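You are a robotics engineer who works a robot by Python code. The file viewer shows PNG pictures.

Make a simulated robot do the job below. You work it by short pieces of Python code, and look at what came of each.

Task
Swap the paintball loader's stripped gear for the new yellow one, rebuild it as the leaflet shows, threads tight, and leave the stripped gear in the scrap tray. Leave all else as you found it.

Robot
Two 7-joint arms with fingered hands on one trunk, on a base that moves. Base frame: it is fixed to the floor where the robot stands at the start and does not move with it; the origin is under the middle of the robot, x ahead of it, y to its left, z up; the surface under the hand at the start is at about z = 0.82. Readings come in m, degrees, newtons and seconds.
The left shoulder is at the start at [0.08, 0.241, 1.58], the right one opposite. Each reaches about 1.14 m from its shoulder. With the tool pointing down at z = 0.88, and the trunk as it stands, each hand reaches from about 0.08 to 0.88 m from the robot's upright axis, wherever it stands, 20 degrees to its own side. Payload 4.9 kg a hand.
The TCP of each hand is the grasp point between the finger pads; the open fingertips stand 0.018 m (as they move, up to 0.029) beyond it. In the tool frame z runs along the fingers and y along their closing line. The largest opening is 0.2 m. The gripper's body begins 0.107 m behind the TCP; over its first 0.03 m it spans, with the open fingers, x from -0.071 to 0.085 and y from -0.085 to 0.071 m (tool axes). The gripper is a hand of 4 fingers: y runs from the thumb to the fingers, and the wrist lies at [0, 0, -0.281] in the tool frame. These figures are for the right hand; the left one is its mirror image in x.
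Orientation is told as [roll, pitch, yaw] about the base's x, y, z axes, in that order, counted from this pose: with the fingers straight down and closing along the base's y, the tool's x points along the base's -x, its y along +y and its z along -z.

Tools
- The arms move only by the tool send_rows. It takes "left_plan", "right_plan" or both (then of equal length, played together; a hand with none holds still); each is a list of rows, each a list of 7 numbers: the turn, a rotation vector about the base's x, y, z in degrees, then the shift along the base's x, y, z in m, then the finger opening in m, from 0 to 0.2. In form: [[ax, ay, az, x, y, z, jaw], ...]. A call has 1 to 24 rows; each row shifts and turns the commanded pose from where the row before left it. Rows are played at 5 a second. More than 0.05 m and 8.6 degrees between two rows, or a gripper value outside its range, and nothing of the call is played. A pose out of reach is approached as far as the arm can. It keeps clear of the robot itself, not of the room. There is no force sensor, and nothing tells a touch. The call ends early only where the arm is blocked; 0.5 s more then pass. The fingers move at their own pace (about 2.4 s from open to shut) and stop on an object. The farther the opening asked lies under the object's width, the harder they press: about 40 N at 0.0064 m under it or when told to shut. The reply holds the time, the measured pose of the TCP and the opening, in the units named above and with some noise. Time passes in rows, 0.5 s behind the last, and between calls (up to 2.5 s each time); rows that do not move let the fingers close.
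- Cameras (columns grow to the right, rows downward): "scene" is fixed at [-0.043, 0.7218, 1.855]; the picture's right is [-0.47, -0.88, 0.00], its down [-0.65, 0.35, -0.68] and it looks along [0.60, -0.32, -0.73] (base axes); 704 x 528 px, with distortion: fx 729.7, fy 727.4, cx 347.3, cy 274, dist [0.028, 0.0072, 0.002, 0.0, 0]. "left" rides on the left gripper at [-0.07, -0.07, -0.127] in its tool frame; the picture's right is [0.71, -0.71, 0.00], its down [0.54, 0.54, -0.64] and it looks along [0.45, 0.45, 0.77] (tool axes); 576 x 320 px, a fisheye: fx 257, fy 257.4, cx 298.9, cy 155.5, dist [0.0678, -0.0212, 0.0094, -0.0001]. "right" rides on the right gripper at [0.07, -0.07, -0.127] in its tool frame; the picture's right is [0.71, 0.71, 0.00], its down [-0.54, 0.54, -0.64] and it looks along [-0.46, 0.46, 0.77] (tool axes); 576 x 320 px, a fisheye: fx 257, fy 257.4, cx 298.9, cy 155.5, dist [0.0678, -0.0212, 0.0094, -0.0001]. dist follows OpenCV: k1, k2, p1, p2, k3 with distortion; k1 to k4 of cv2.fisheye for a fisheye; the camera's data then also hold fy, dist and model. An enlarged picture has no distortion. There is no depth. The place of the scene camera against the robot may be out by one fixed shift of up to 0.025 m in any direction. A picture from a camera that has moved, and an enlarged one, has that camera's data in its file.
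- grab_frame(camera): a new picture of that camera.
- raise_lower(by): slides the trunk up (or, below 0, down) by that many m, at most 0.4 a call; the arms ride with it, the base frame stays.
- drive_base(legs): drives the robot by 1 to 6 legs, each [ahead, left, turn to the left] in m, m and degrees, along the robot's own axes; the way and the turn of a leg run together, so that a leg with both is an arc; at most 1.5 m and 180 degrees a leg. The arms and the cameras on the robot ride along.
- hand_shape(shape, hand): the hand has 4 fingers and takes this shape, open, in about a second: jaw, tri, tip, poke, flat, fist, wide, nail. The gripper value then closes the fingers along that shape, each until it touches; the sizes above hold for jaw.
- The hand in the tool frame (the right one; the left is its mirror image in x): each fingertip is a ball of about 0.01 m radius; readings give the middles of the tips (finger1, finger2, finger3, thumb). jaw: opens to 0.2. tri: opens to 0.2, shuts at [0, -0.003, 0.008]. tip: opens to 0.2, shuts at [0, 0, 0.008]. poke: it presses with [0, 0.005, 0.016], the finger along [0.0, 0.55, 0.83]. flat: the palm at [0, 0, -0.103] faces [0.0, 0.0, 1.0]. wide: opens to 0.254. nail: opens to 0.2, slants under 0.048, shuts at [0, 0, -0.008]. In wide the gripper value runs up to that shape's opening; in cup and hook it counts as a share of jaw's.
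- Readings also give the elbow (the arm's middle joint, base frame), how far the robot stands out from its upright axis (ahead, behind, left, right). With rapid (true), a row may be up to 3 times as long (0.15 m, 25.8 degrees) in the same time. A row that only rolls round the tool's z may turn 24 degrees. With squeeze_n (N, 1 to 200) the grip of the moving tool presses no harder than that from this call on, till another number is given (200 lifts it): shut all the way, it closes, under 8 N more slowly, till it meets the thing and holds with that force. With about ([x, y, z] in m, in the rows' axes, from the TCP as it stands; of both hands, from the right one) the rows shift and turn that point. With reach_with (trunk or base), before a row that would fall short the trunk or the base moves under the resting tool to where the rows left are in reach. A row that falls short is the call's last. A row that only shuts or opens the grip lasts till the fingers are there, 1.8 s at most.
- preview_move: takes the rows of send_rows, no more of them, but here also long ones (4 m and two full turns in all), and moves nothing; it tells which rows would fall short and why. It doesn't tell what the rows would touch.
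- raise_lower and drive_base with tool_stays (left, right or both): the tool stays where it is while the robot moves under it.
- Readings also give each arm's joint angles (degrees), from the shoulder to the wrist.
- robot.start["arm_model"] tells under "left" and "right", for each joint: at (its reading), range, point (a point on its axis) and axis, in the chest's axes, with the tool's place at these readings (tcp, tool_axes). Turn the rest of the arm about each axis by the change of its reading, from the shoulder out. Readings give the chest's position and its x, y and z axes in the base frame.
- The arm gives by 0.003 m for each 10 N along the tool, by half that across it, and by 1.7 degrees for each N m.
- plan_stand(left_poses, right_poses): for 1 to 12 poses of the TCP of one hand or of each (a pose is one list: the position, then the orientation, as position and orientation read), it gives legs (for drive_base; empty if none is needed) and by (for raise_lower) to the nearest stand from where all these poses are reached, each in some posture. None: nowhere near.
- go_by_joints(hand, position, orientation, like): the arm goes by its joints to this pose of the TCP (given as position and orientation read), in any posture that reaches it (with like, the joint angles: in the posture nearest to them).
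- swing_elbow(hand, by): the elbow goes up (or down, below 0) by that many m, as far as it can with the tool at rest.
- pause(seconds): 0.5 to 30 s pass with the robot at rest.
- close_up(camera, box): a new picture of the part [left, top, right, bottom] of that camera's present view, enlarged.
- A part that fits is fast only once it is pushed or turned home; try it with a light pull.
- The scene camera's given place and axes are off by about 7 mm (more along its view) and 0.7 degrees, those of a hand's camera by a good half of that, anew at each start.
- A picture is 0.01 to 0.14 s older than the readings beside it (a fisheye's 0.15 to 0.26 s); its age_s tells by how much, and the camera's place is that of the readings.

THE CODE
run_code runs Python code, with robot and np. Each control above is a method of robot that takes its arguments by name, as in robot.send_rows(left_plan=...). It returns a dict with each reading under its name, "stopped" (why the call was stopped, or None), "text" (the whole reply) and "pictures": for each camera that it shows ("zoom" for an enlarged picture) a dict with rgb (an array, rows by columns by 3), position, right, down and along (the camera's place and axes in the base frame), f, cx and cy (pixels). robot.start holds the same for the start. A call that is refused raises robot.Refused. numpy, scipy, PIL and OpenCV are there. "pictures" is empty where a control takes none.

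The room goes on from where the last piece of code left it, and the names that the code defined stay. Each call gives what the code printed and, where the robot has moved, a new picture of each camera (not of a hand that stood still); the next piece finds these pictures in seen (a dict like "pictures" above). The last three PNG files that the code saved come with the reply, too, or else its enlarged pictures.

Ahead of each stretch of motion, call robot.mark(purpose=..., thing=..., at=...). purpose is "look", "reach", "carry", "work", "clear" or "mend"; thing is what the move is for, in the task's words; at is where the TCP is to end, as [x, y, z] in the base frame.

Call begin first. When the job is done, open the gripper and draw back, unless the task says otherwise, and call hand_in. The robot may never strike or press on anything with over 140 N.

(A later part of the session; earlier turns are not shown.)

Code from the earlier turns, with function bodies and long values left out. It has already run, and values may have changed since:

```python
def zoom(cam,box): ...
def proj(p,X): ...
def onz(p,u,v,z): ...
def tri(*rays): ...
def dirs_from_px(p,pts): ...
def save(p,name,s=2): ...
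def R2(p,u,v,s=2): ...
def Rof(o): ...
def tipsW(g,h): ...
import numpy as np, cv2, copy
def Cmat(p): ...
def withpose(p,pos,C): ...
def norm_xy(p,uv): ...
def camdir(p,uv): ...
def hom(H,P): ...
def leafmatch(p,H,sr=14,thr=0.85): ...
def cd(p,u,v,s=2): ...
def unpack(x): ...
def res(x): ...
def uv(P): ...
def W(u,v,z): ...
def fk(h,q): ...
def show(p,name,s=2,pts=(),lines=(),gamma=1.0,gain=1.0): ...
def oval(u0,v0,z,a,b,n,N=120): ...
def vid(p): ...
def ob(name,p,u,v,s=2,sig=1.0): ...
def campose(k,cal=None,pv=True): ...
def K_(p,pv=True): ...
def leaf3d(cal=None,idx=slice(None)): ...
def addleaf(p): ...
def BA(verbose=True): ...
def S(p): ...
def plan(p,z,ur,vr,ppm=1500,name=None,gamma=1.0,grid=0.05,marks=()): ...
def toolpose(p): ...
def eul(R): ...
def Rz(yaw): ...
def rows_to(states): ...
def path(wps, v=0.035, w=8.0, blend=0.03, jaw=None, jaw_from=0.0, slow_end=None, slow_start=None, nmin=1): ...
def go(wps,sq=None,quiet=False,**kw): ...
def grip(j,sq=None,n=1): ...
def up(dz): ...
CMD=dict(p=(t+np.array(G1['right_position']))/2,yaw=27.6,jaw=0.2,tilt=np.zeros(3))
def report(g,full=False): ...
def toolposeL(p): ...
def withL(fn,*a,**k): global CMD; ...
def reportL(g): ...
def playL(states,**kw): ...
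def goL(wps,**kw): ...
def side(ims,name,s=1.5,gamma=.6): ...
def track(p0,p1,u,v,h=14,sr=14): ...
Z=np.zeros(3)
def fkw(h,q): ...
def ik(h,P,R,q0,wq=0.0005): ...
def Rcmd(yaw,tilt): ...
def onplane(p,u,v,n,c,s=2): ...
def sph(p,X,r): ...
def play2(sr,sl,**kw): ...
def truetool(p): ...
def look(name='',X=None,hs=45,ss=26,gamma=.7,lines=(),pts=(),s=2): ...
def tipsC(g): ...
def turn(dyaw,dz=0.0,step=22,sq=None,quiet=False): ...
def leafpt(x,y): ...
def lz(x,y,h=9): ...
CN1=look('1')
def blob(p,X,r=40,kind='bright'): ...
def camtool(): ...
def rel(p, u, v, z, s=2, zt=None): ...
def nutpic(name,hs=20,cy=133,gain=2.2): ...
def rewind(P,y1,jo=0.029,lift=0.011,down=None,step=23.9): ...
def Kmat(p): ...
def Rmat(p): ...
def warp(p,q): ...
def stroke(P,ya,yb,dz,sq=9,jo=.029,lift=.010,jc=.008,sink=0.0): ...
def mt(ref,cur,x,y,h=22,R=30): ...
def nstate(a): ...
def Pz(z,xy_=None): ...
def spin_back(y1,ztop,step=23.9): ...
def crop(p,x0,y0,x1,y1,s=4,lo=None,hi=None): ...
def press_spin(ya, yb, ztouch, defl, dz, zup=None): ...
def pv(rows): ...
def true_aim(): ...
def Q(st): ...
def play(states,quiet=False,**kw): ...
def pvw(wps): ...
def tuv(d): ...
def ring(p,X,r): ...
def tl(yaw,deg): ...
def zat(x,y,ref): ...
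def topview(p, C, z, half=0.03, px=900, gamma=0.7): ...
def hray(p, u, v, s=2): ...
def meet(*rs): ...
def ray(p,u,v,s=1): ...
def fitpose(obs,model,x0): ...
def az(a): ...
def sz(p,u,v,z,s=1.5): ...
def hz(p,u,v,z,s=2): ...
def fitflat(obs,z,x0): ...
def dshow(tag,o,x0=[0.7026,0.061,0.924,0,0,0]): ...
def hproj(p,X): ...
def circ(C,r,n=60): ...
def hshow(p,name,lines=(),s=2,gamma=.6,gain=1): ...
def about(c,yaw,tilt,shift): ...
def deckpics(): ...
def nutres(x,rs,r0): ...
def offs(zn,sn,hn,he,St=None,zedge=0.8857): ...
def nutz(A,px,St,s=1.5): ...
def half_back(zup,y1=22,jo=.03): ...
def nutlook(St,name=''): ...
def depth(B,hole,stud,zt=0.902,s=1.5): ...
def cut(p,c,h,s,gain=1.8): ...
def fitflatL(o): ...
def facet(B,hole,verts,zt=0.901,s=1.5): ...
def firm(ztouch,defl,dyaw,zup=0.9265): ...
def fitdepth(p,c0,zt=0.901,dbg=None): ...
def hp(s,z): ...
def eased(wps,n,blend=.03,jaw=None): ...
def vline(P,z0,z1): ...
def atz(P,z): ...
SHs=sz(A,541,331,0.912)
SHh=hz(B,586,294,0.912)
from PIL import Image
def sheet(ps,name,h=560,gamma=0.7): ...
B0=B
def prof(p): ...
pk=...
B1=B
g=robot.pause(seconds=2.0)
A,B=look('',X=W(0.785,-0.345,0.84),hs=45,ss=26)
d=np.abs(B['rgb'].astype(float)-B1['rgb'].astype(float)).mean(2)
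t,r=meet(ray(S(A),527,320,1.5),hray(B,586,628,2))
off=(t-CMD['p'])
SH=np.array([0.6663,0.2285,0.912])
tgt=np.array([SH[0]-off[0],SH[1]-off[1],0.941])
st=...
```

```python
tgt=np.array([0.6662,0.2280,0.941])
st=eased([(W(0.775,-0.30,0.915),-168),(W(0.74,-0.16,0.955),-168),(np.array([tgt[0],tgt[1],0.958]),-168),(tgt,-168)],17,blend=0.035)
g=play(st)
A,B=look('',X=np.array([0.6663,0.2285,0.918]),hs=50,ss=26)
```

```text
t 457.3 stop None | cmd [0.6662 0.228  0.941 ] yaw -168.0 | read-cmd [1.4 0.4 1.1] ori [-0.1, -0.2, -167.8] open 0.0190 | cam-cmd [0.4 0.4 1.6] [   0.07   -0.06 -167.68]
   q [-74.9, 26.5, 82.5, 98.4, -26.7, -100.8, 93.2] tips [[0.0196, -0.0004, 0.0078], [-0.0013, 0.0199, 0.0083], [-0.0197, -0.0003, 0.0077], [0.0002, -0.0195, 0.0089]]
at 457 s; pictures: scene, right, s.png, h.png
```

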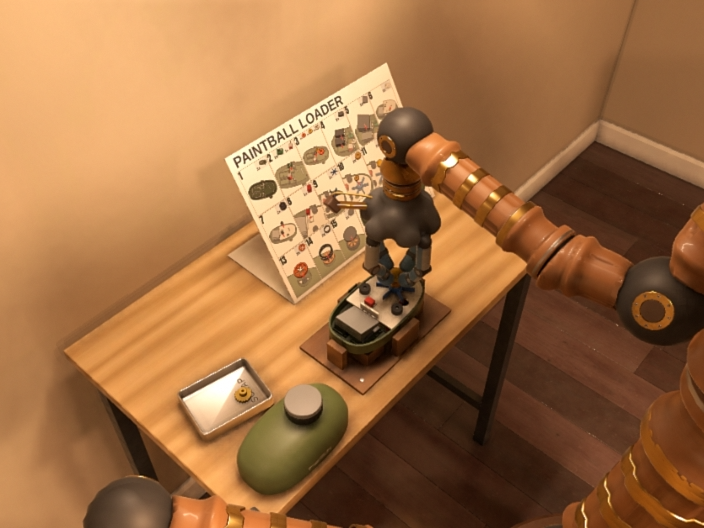

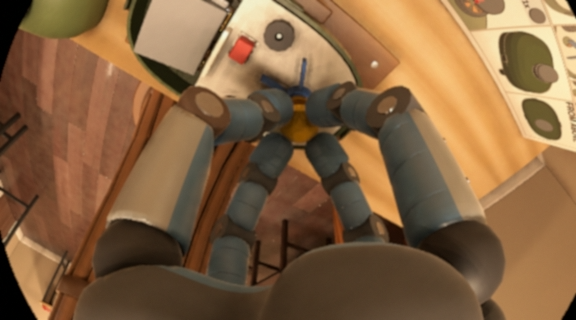

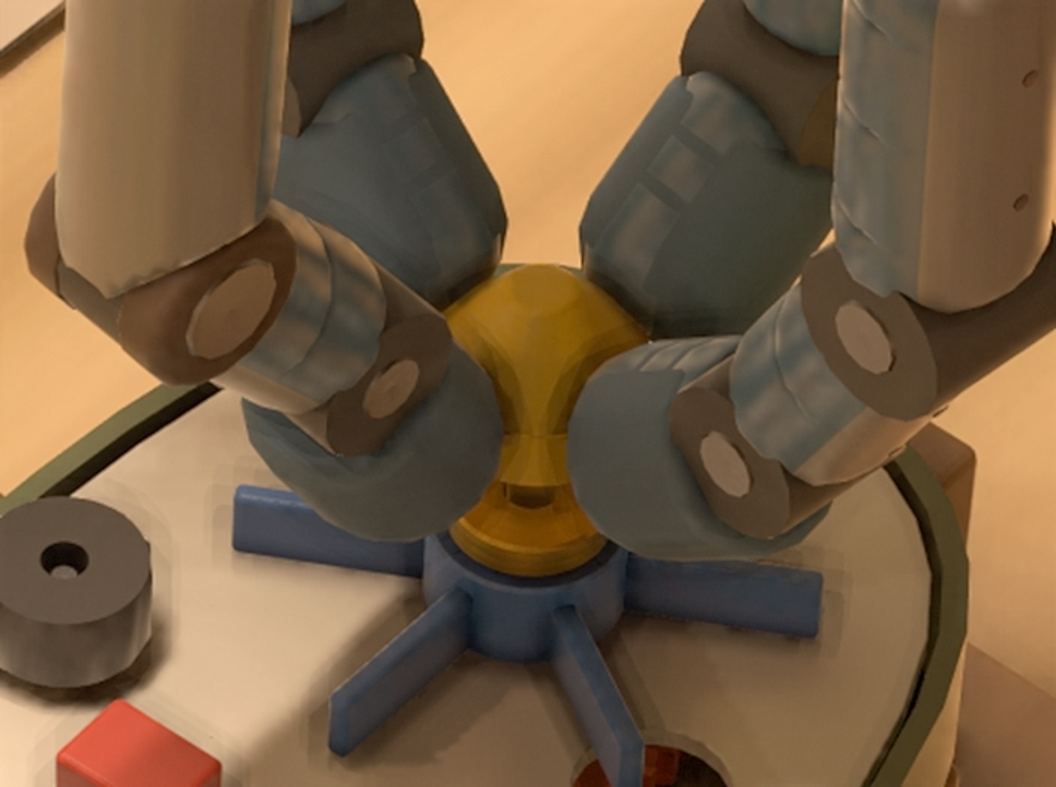

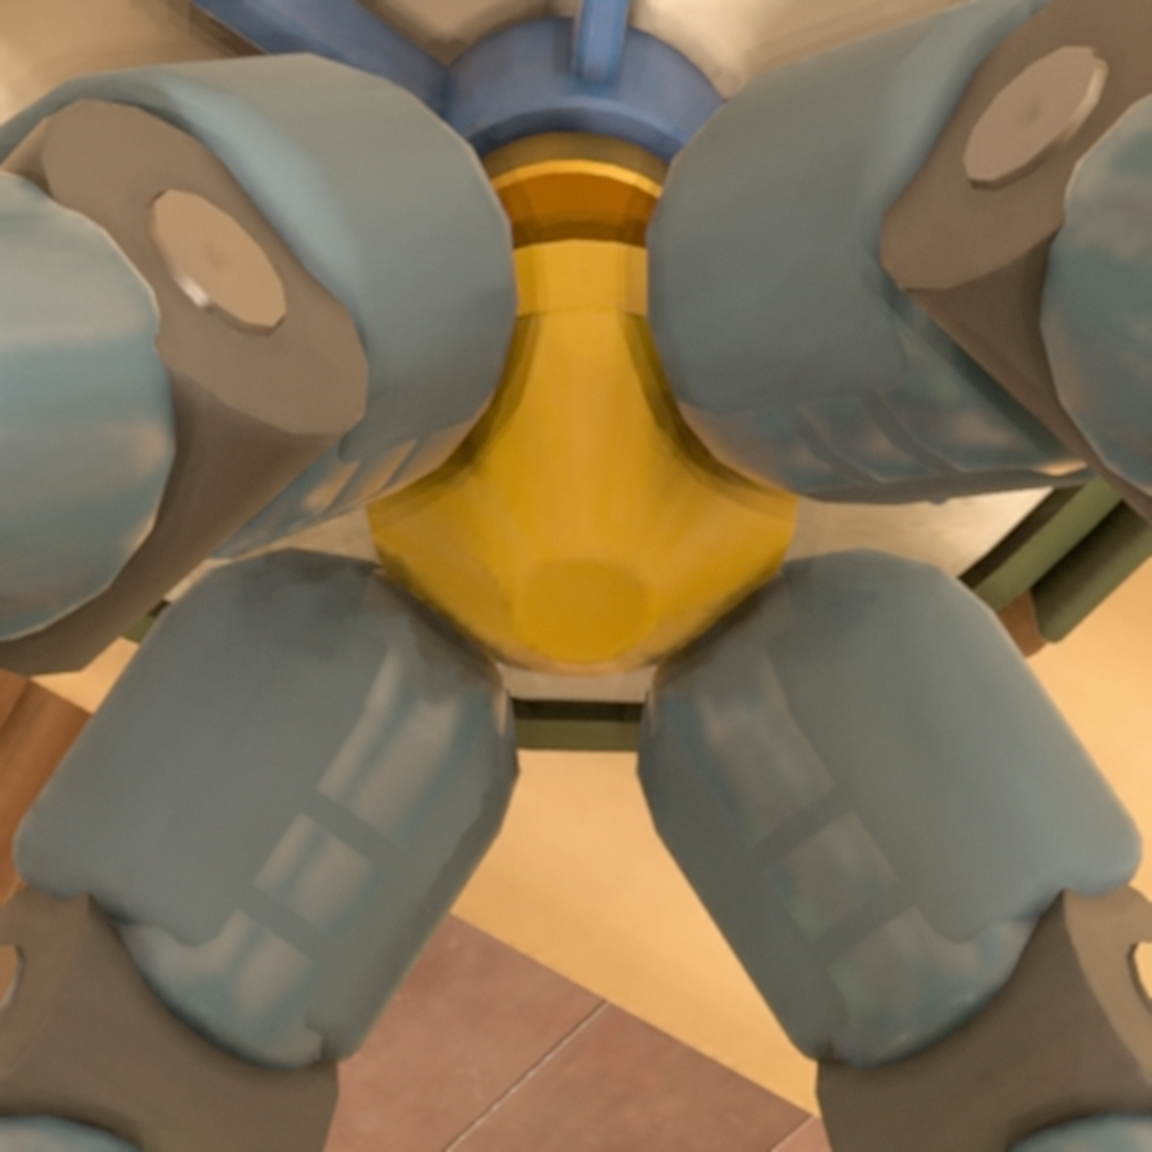

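```python
t,r=meet(ray(S(A),543,291,1.5),hray(B,584,610,2)); print(t,uv(t),r)
zt=0.9395
Ps=SHs
show(S(A),'s.png',s=1.5,gamma=0.6,lines=[vline(Ps,0.8857,zt),circ(atz(Ps,0.9045),0.0097),circ(atz(Ps,zt-0.019),0.013),circ(atz(Ps,zt-0.0102),0.013),circ(atz(Ps,zt),0.004)])
Ph=SHh
hshow(B,'h.png',lines=[vline(Ph,0.8857,zt),circ(atz(Ph,0.9045),0.0097),circ(atz(Ph,0.8865),0.0115),circ(atz(Ph,zt-0.019),0.013),circ(atz(Ph,zt-0.0102),0.013),circ(atz(Ph,zt),0.004)])
```

```text
[0.6663 0.2288 0.9379] [ 0.7045 -0.0092  0.9379] 0.14600241166579062
at 457 s; pictures: s.png, h.png
```

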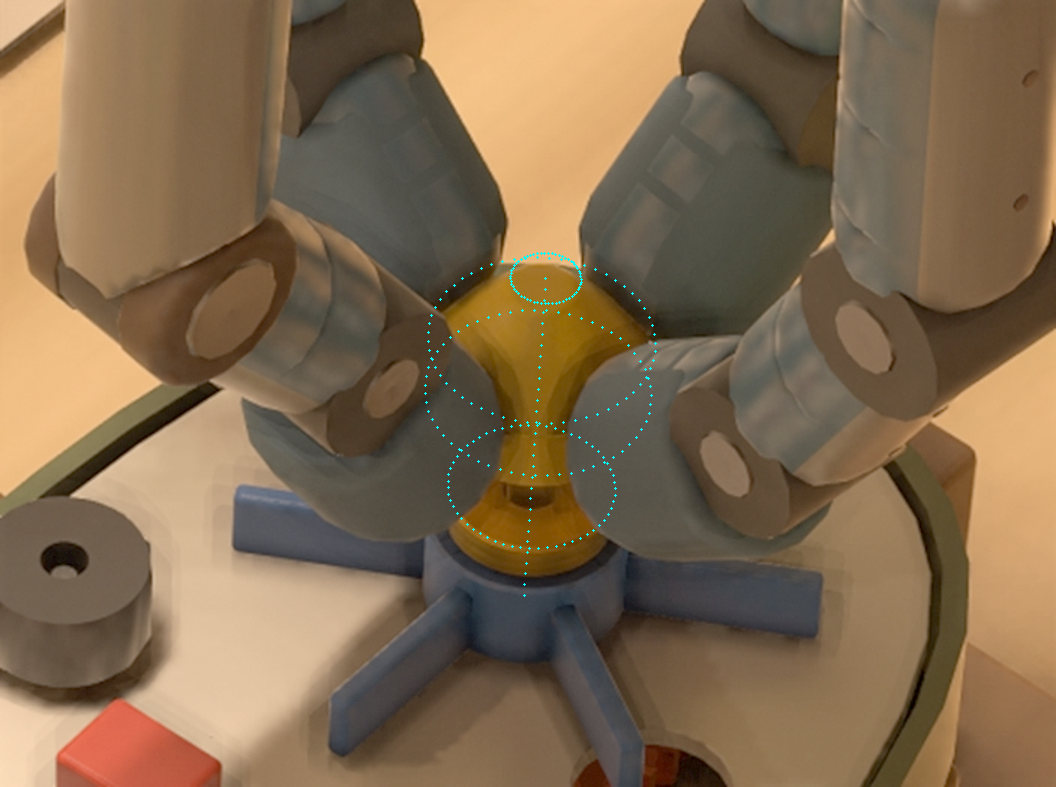

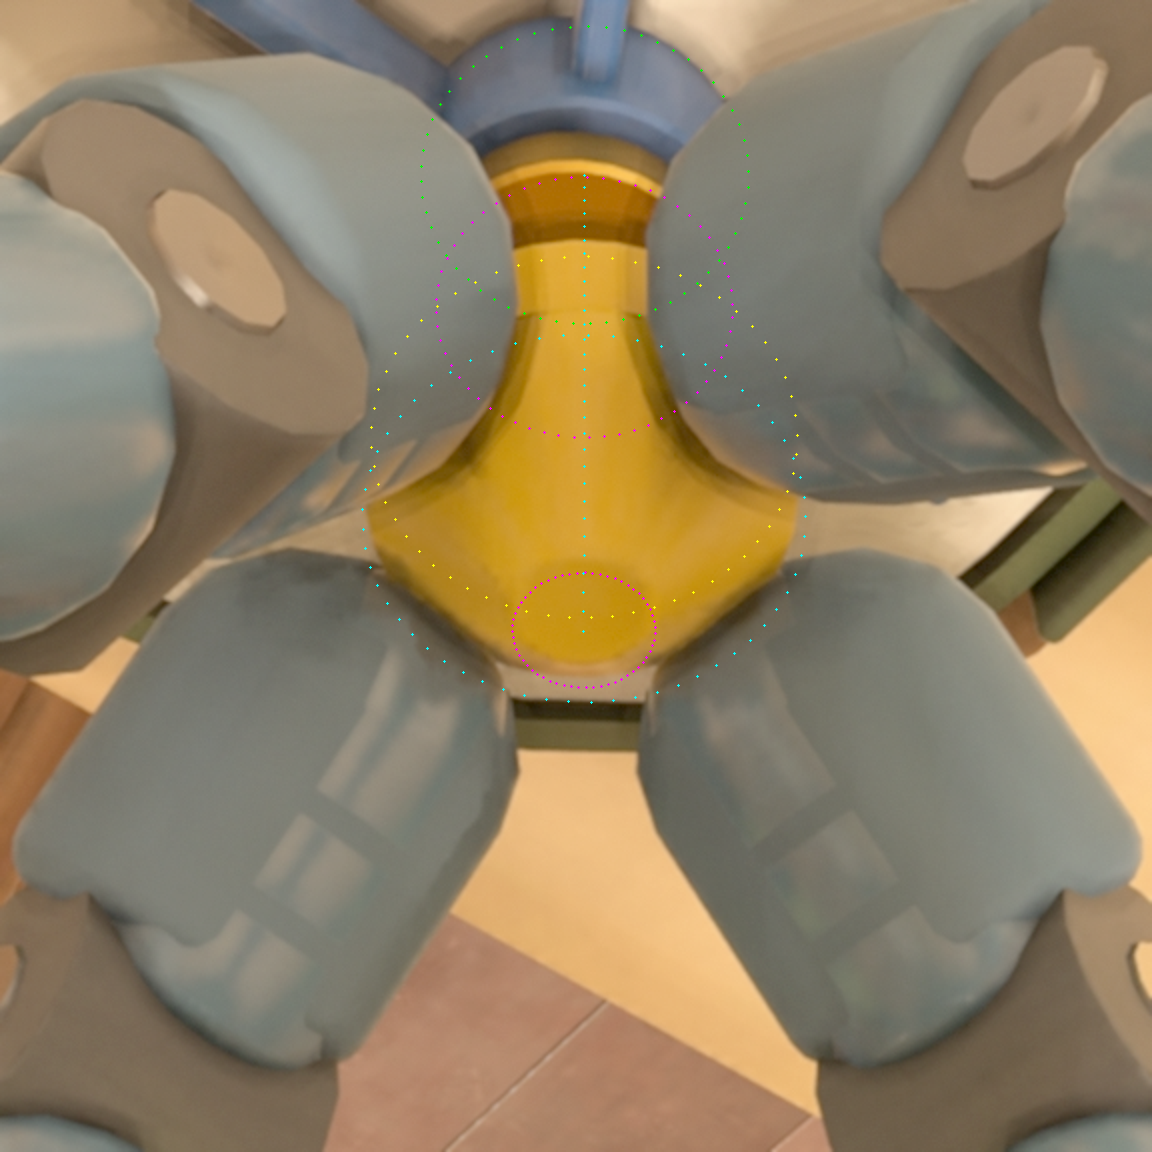

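```python
xy=CMD['p'][:2].copy()
g=play([(Pz(z),-168,0.012,Z) for z in (0.938,0.9355,0.934,0.9325,0.931,0.9295)])
A,B=look('',X=np.array([0.6663,0.2285,0.912]),hs=50,ss=26)
```

```text
t 458.8 stop None | cmd [0.6662 0.228  0.9295] yaw -168.0 | read-cmd [-0.8  0.5  0.1] ori [-0.1, -0.2, -167.8] open 0.0190 | cam-cmd [-0.2  0.2  1.4] [   0.09   -0.04 -167.69]
   q [-75.2, 26.0, 83.1, 97.3, -26.1, -99.5, 93.6] tips [[0.0196, -0.0004, 0.0078], [-0.0002, 0.0198, 0.008], [-0.0197, -0.0003, 0.0077], [0.0002, -0.0195, 0.0089]]
at 459 s; pictures: scene, right, s.png, h.png
```

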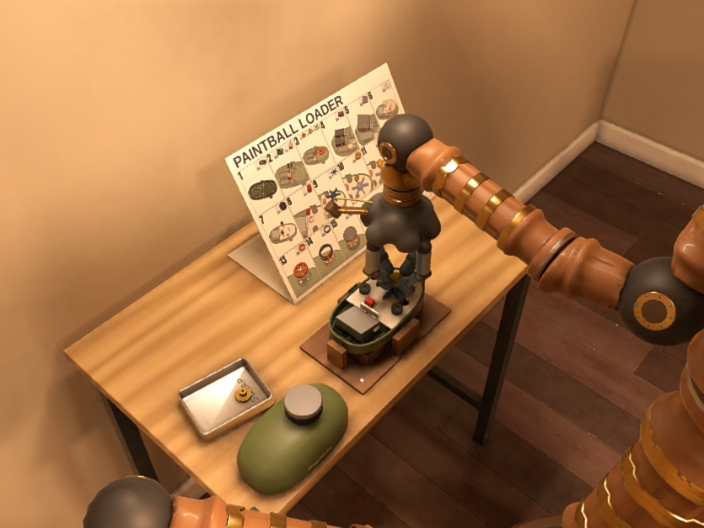

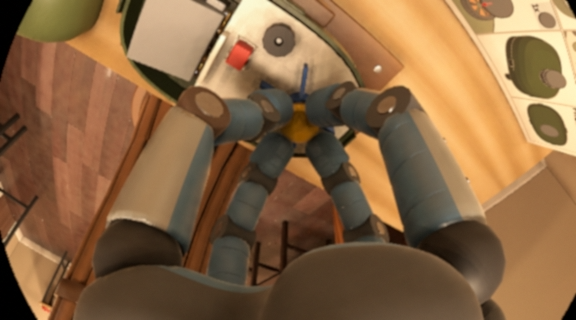

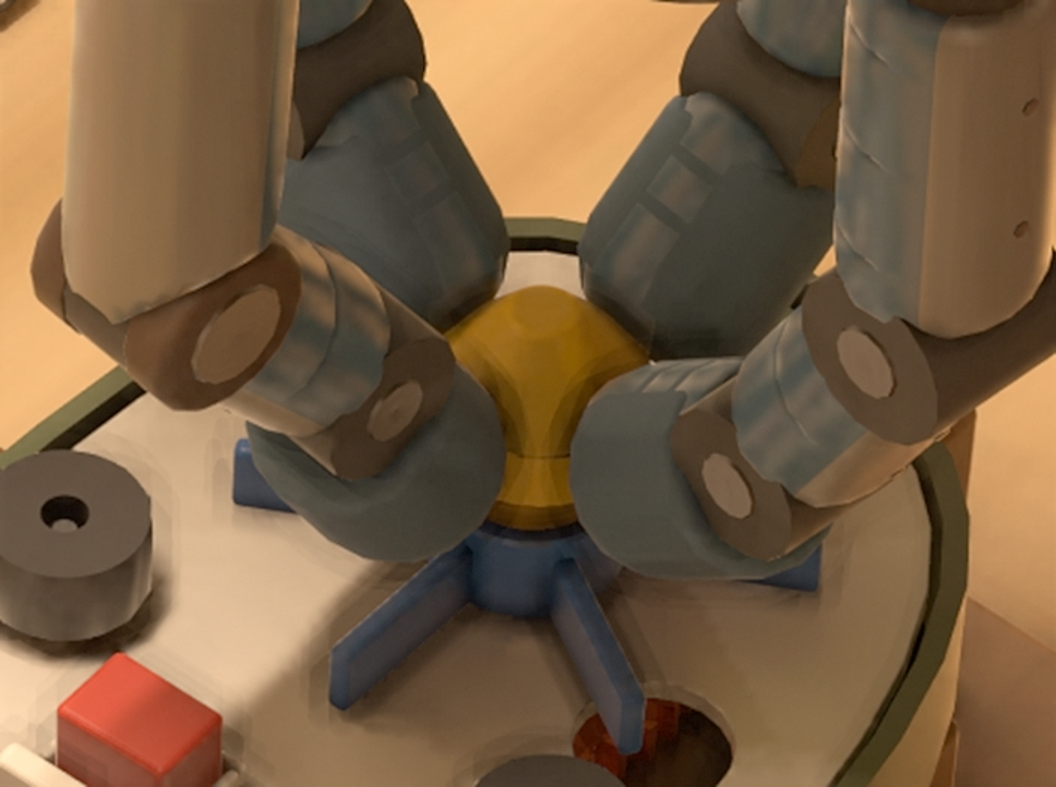

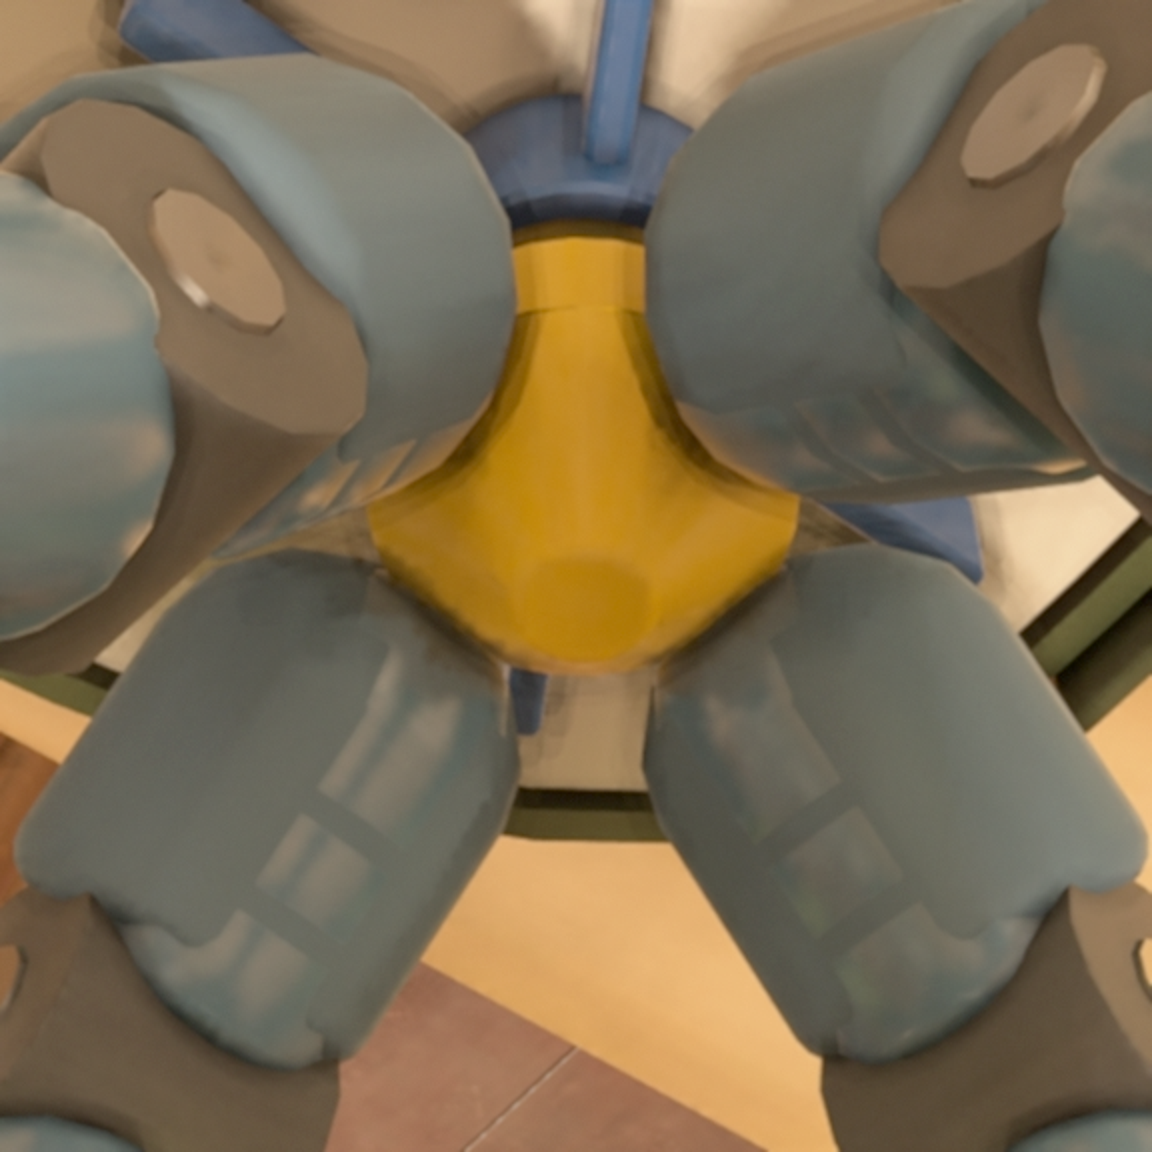

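```python
robot.mark(purpose='work',thing='yellow cone',at=[float(xy[0]),float(xy[1]),0.921])
g=play([(Pz(z),-168,0.012,Z) for z in (0.928,0.9265,0.925,0.923,0.921)],squeeze_n=25)
A,B=look('',X=np.array([0.6663,0.2285,0.912]),hs=50,ss=26)
sheet([CN1[0],A],'r1.png'); 
```

```text
t 460.3 stop None | cmd [0.6662 0.228  0.921 ] yaw -168.0 | read-cmd [-1.1  0.5  5.6] ori [-0.1, -0.1, -167.8] open 0.0199 | cam-cmd [ 0.6 -1.2  6.7] [   0.1    -0.07 -167.64]
   q [-74.9, 26.0, 83.0, 96.6, -26.0, -98.9, 93.7] tips [[0.0182, 0.0002, 0.0072], [-0.0011, 0.0204, 0.0078], [-0.0197, -0.0003, 0.0077], [-0.0003, -0.0186, 0.008]]
at 460 s; pictures: scene, right, s.png, h.png, r1.png
```

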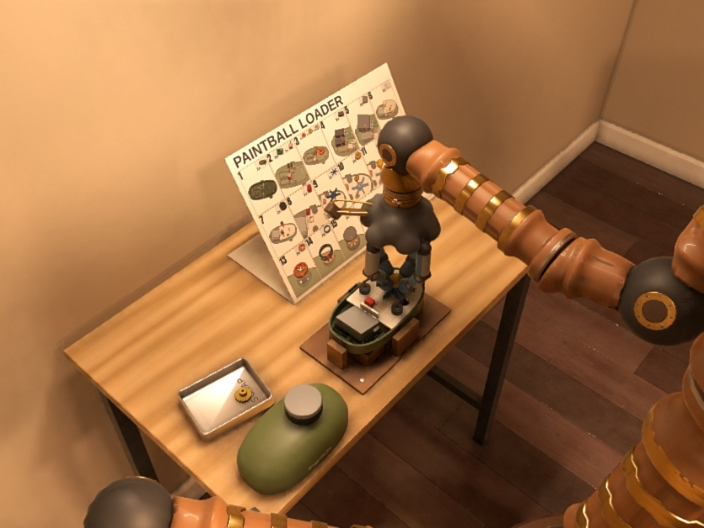

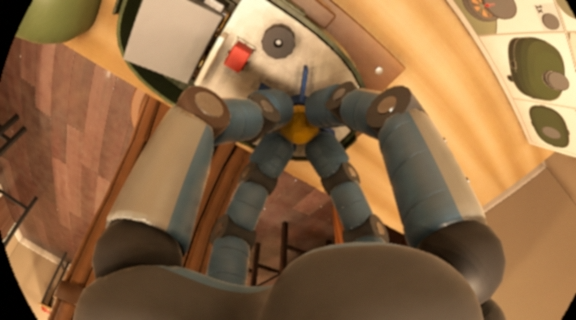

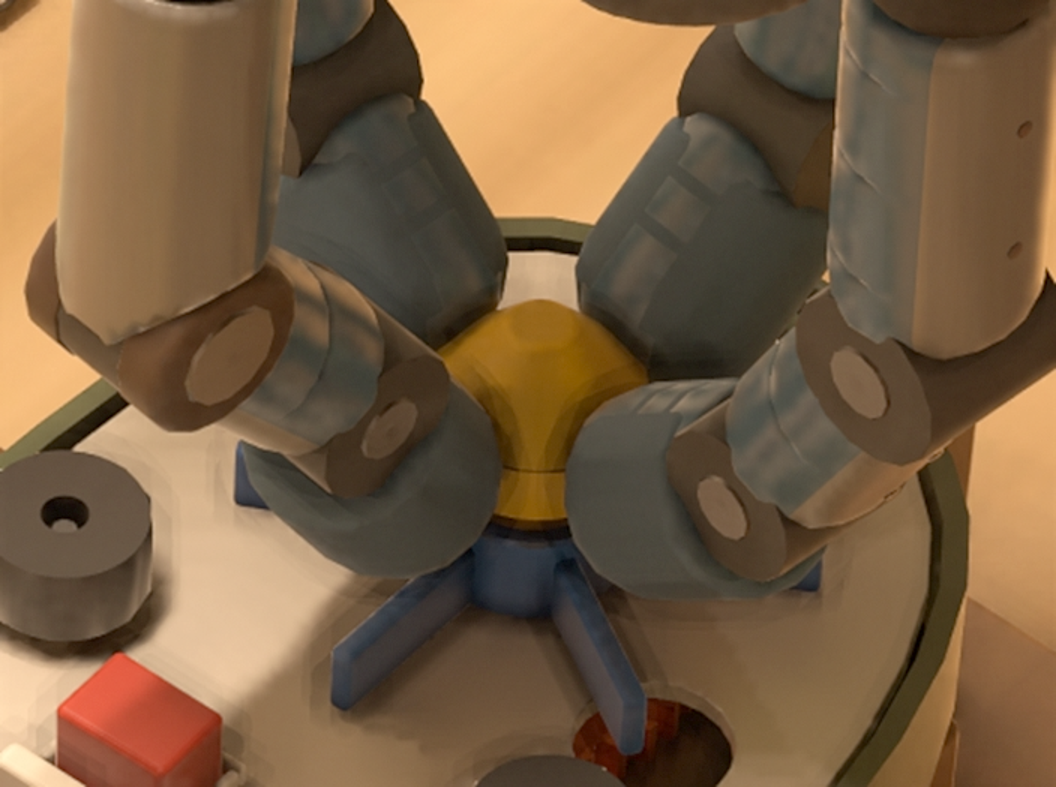

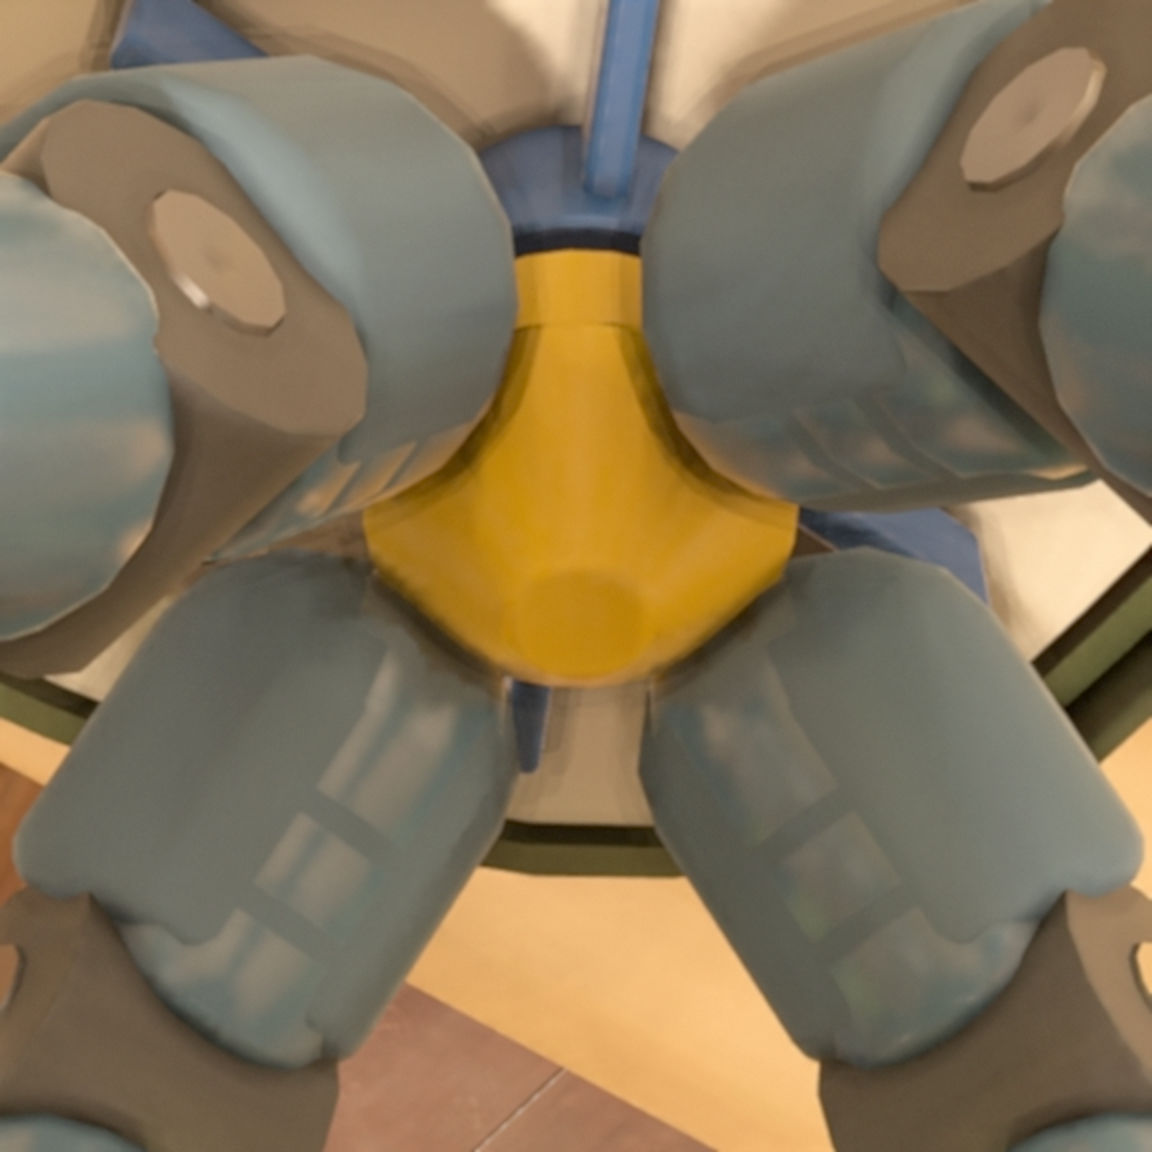

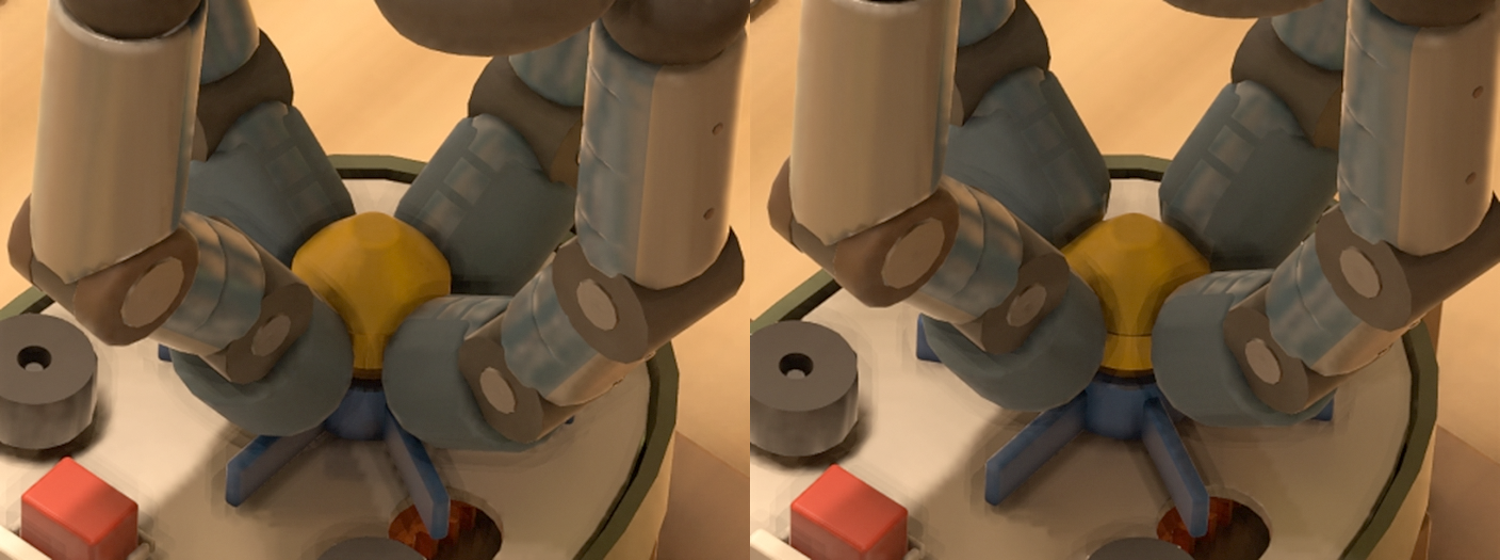

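```python
CNP=(A,B)
g=play([(Pz(z),-168,0.012,Z) for z in (0.919,0.9175,0.9175,0.921,0.925,0.928,0.930)])
A,B=look('',X=np.array([0.6663,0.2285,0.912]),hs=50,ss=26)
```

```text
t 462.0 stop None | cmd [0.6662 0.228  0.93  ] yaw -168.0 | read-cmd [ 0.5 -0.6  1.8] ori [-0.1, -0.1, -167.8] open 0.0173 | cam-cmd [ 0.4 -0.6  1.8] [   0.04    0.02 -167.68]
   q [-75.0, 26.1, 82.9, 97.4, -26.2, -99.7, 93.6] tips [[0.0175, -0.0003, 0.0059], [0.0003, 0.0185, 0.0067], [-0.0168, -0.0001, 0.0076], [0.0001, -0.0173, 0.0083]]
at 462 s; pictures: scene, right, s.png, h.png
```

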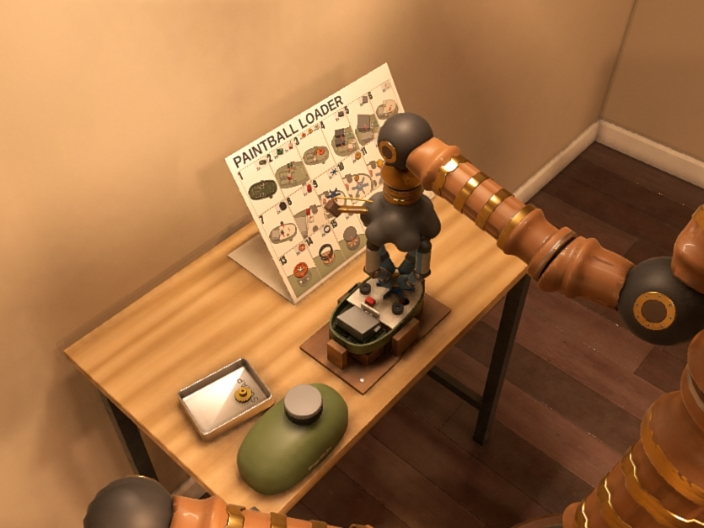

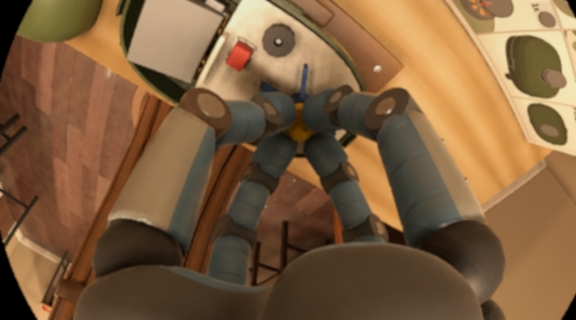

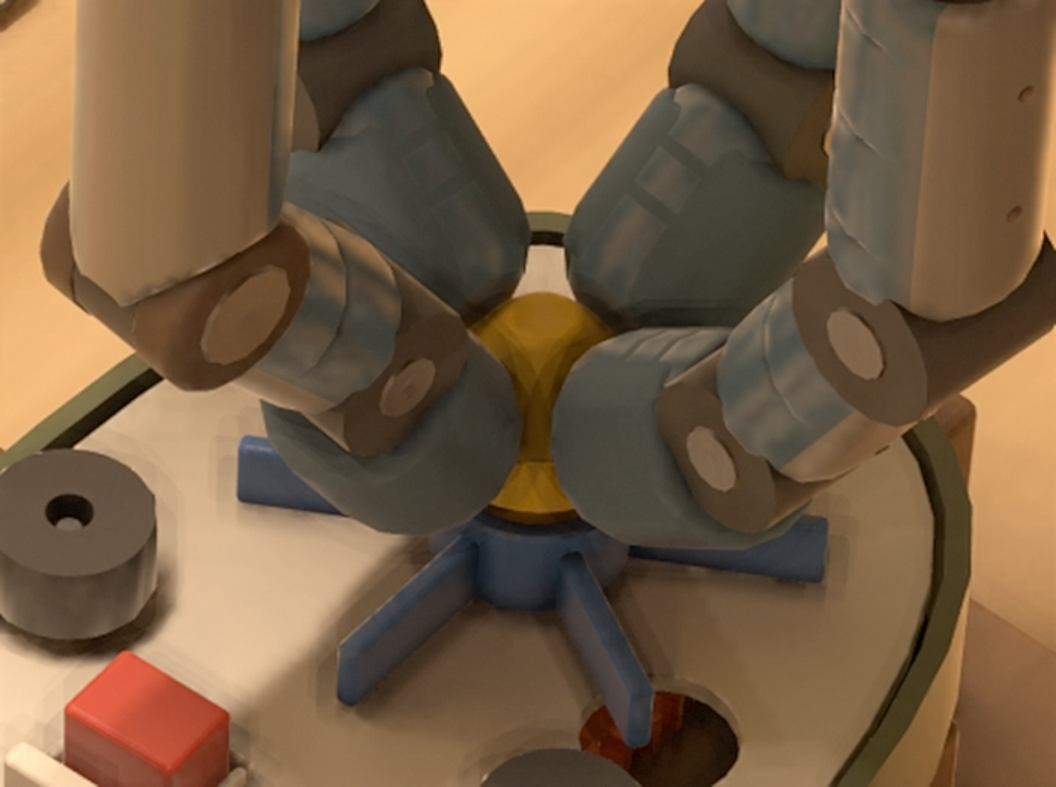

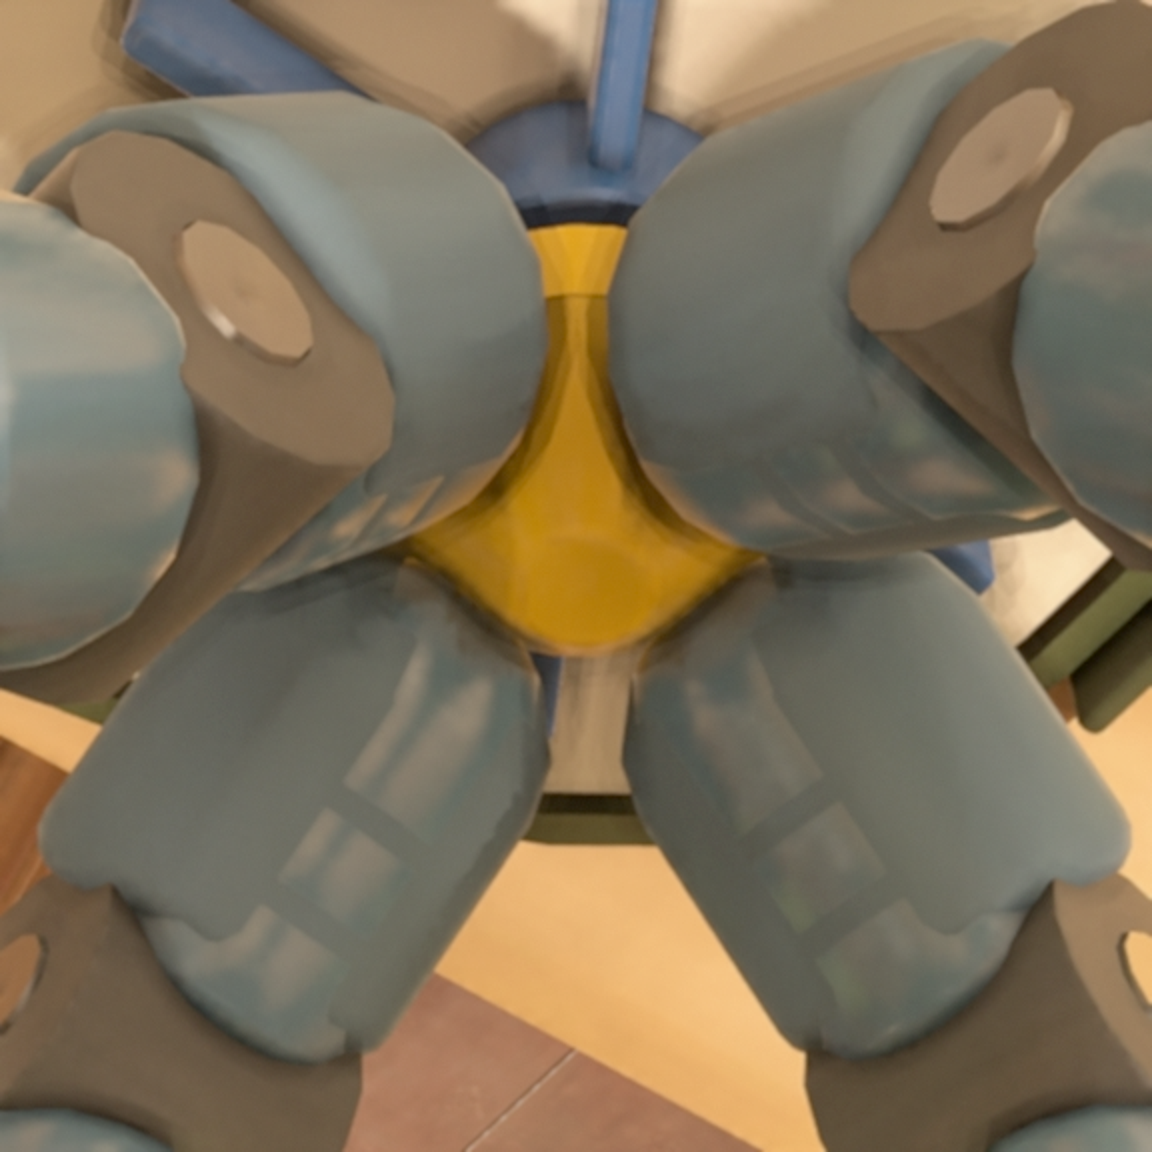

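```python
xy=np.array([0.6662,0.2280])
g=play([(Pz(0.9295),-168,0.036,Z)],quiet=True)
g=play([(Pz(z),-168,0.036,Z) for z in (0.925,0.921,0.9195)],quiet=True)
g=play([(Pz(0.9195),-168,0.012,Z)],squeeze_n=15)
A,B=look('',X=np.array([0.6663,0.2285,0.912]),hs=50,ss=26)
CNQ=(A,B)
```

```text
t 465.3 stop None | cmd [0.6662 0.228  0.9195] yaw -168.0 | read-cmd [-0.9  0.1 -0.2] ori [-0.1, -0.1, -167.8] open 0.0244 | cam-cmd [-0.1  0.3 -0.3] [   0.02   -0.08 -167.81]
   q [-75.3, 25.7, 83.4, 96.1, -25.7, -98.2, 94.1] tips [[0.0178, -0.0007, 0.0069], [-0.0001, 0.02, 0.0069], [-0.0194, -0.0004, 0.0053], [-0.0005, -0.0196, 0.0071]]
at 465 s; pictures: scene, right, s.png, h.png
```

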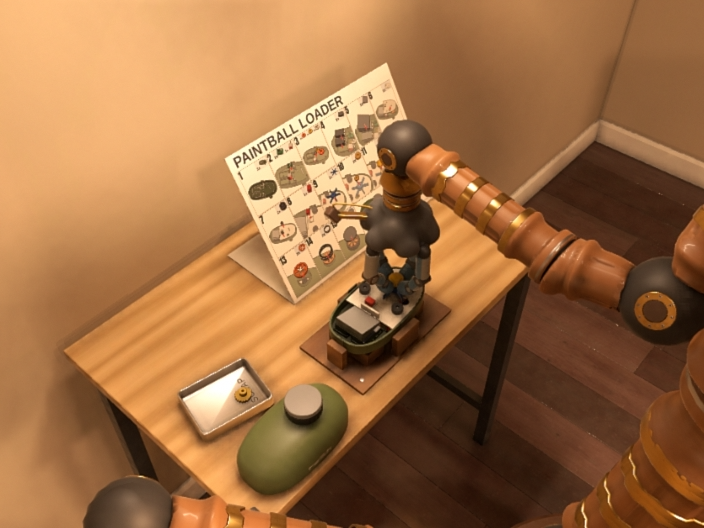

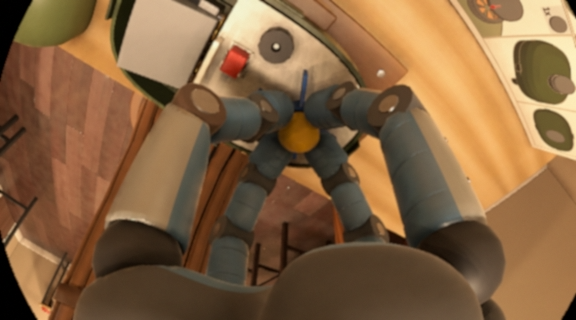

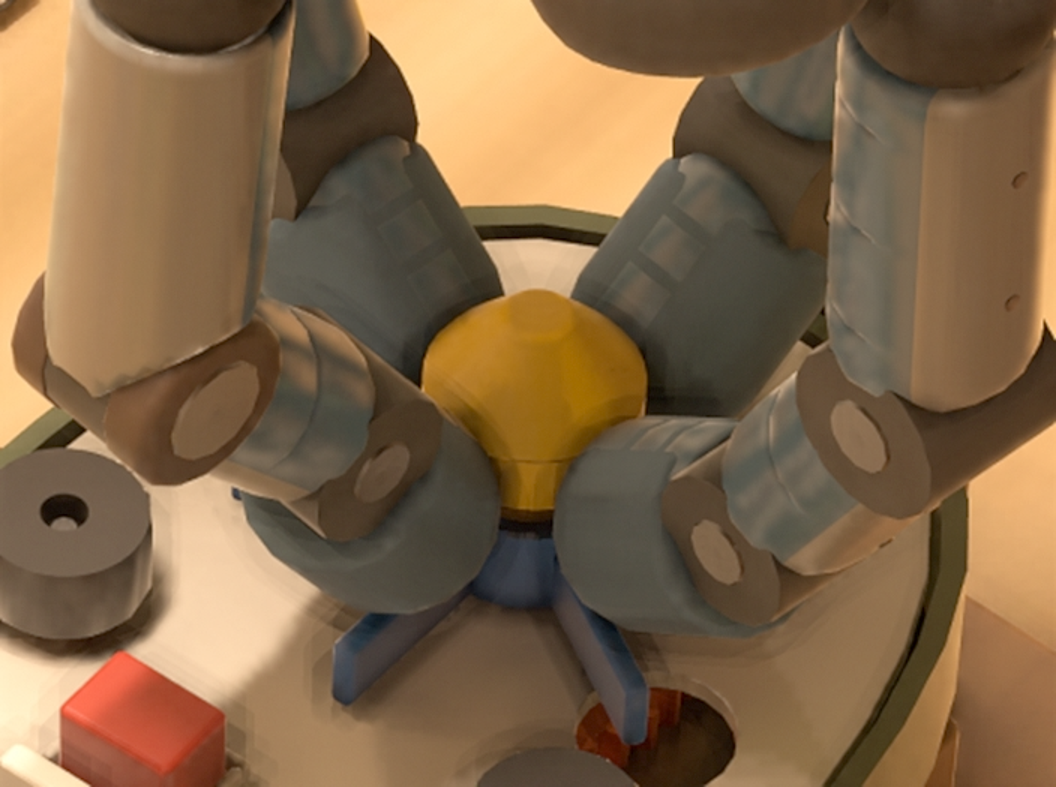

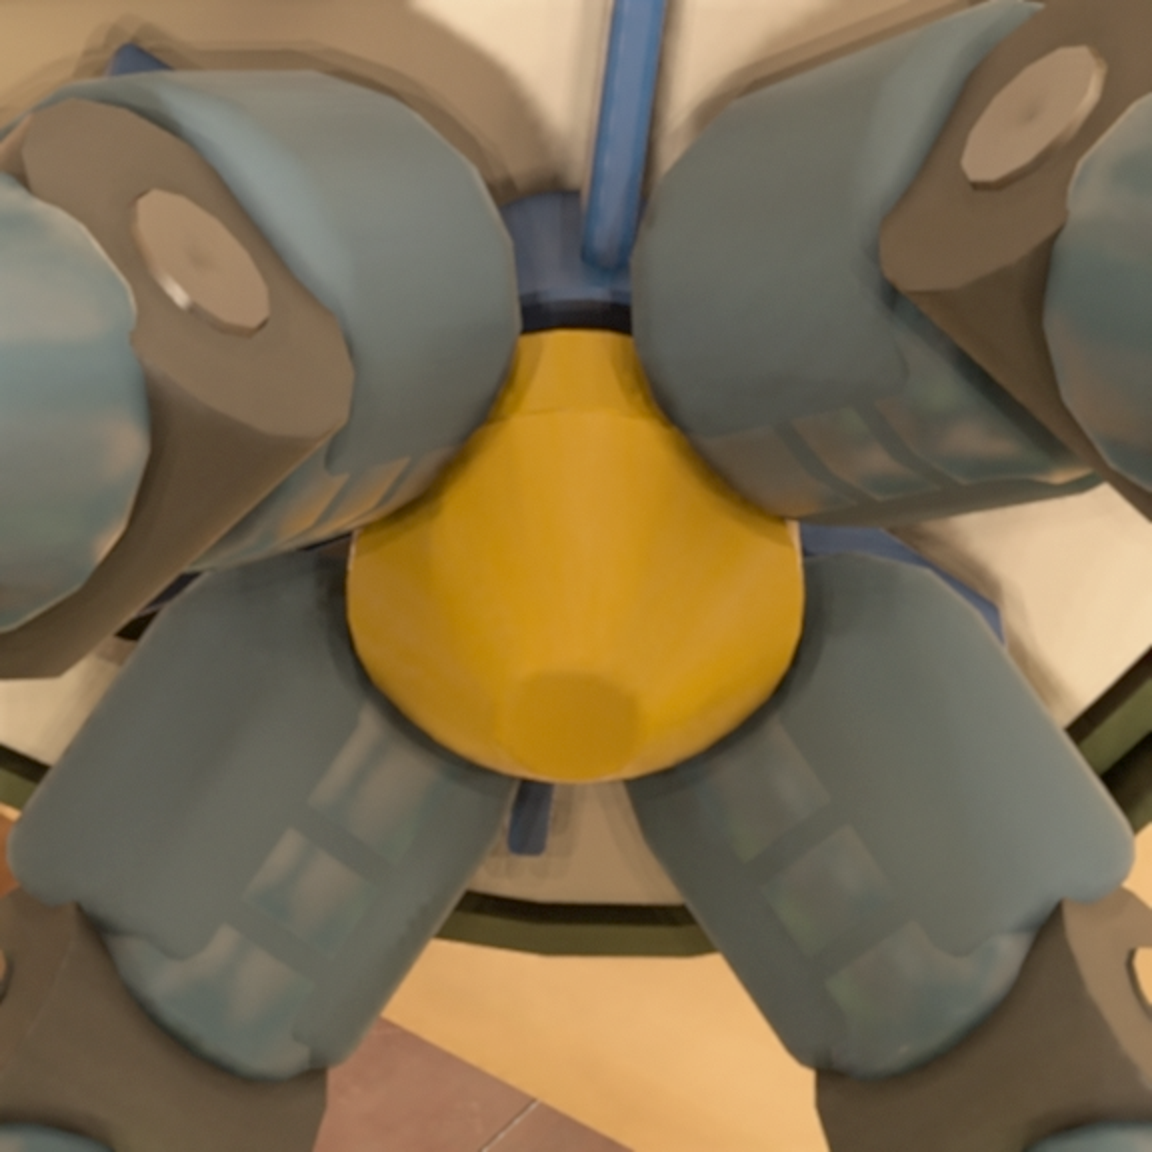

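```python
g=play([(Pz(z),-168,0.012,Z) for z in (0.9208,0.922)])
A,B=look('',X=np.array([0.6663,0.2285,0.912]),hs=50,ss=26)
```

```text
t 466.5 stop None | cmd [0.6662 0.228  0.922 ] yaw -168.0 | read-cmd [ 0.3  1.  -0.3] ori [0.0, -0.1, -167.8] open 0.0246 | cam-cmd [0.5 0.1 1.4] [   0.12   -0.09 -167.78]
   q [-75.4, 25.7, 83.3, 96.5, -25.8, -98.6, 94.1] tips [[0.0189, -0.0011, 0.0075], [-0.0001, 0.02, 0.0069], [-0.0194, -0.0004, 0.0053], [-0.0005, -0.0196, 0.0071]]
at 466 s; pictures: scene, right, s.png, h.png
```

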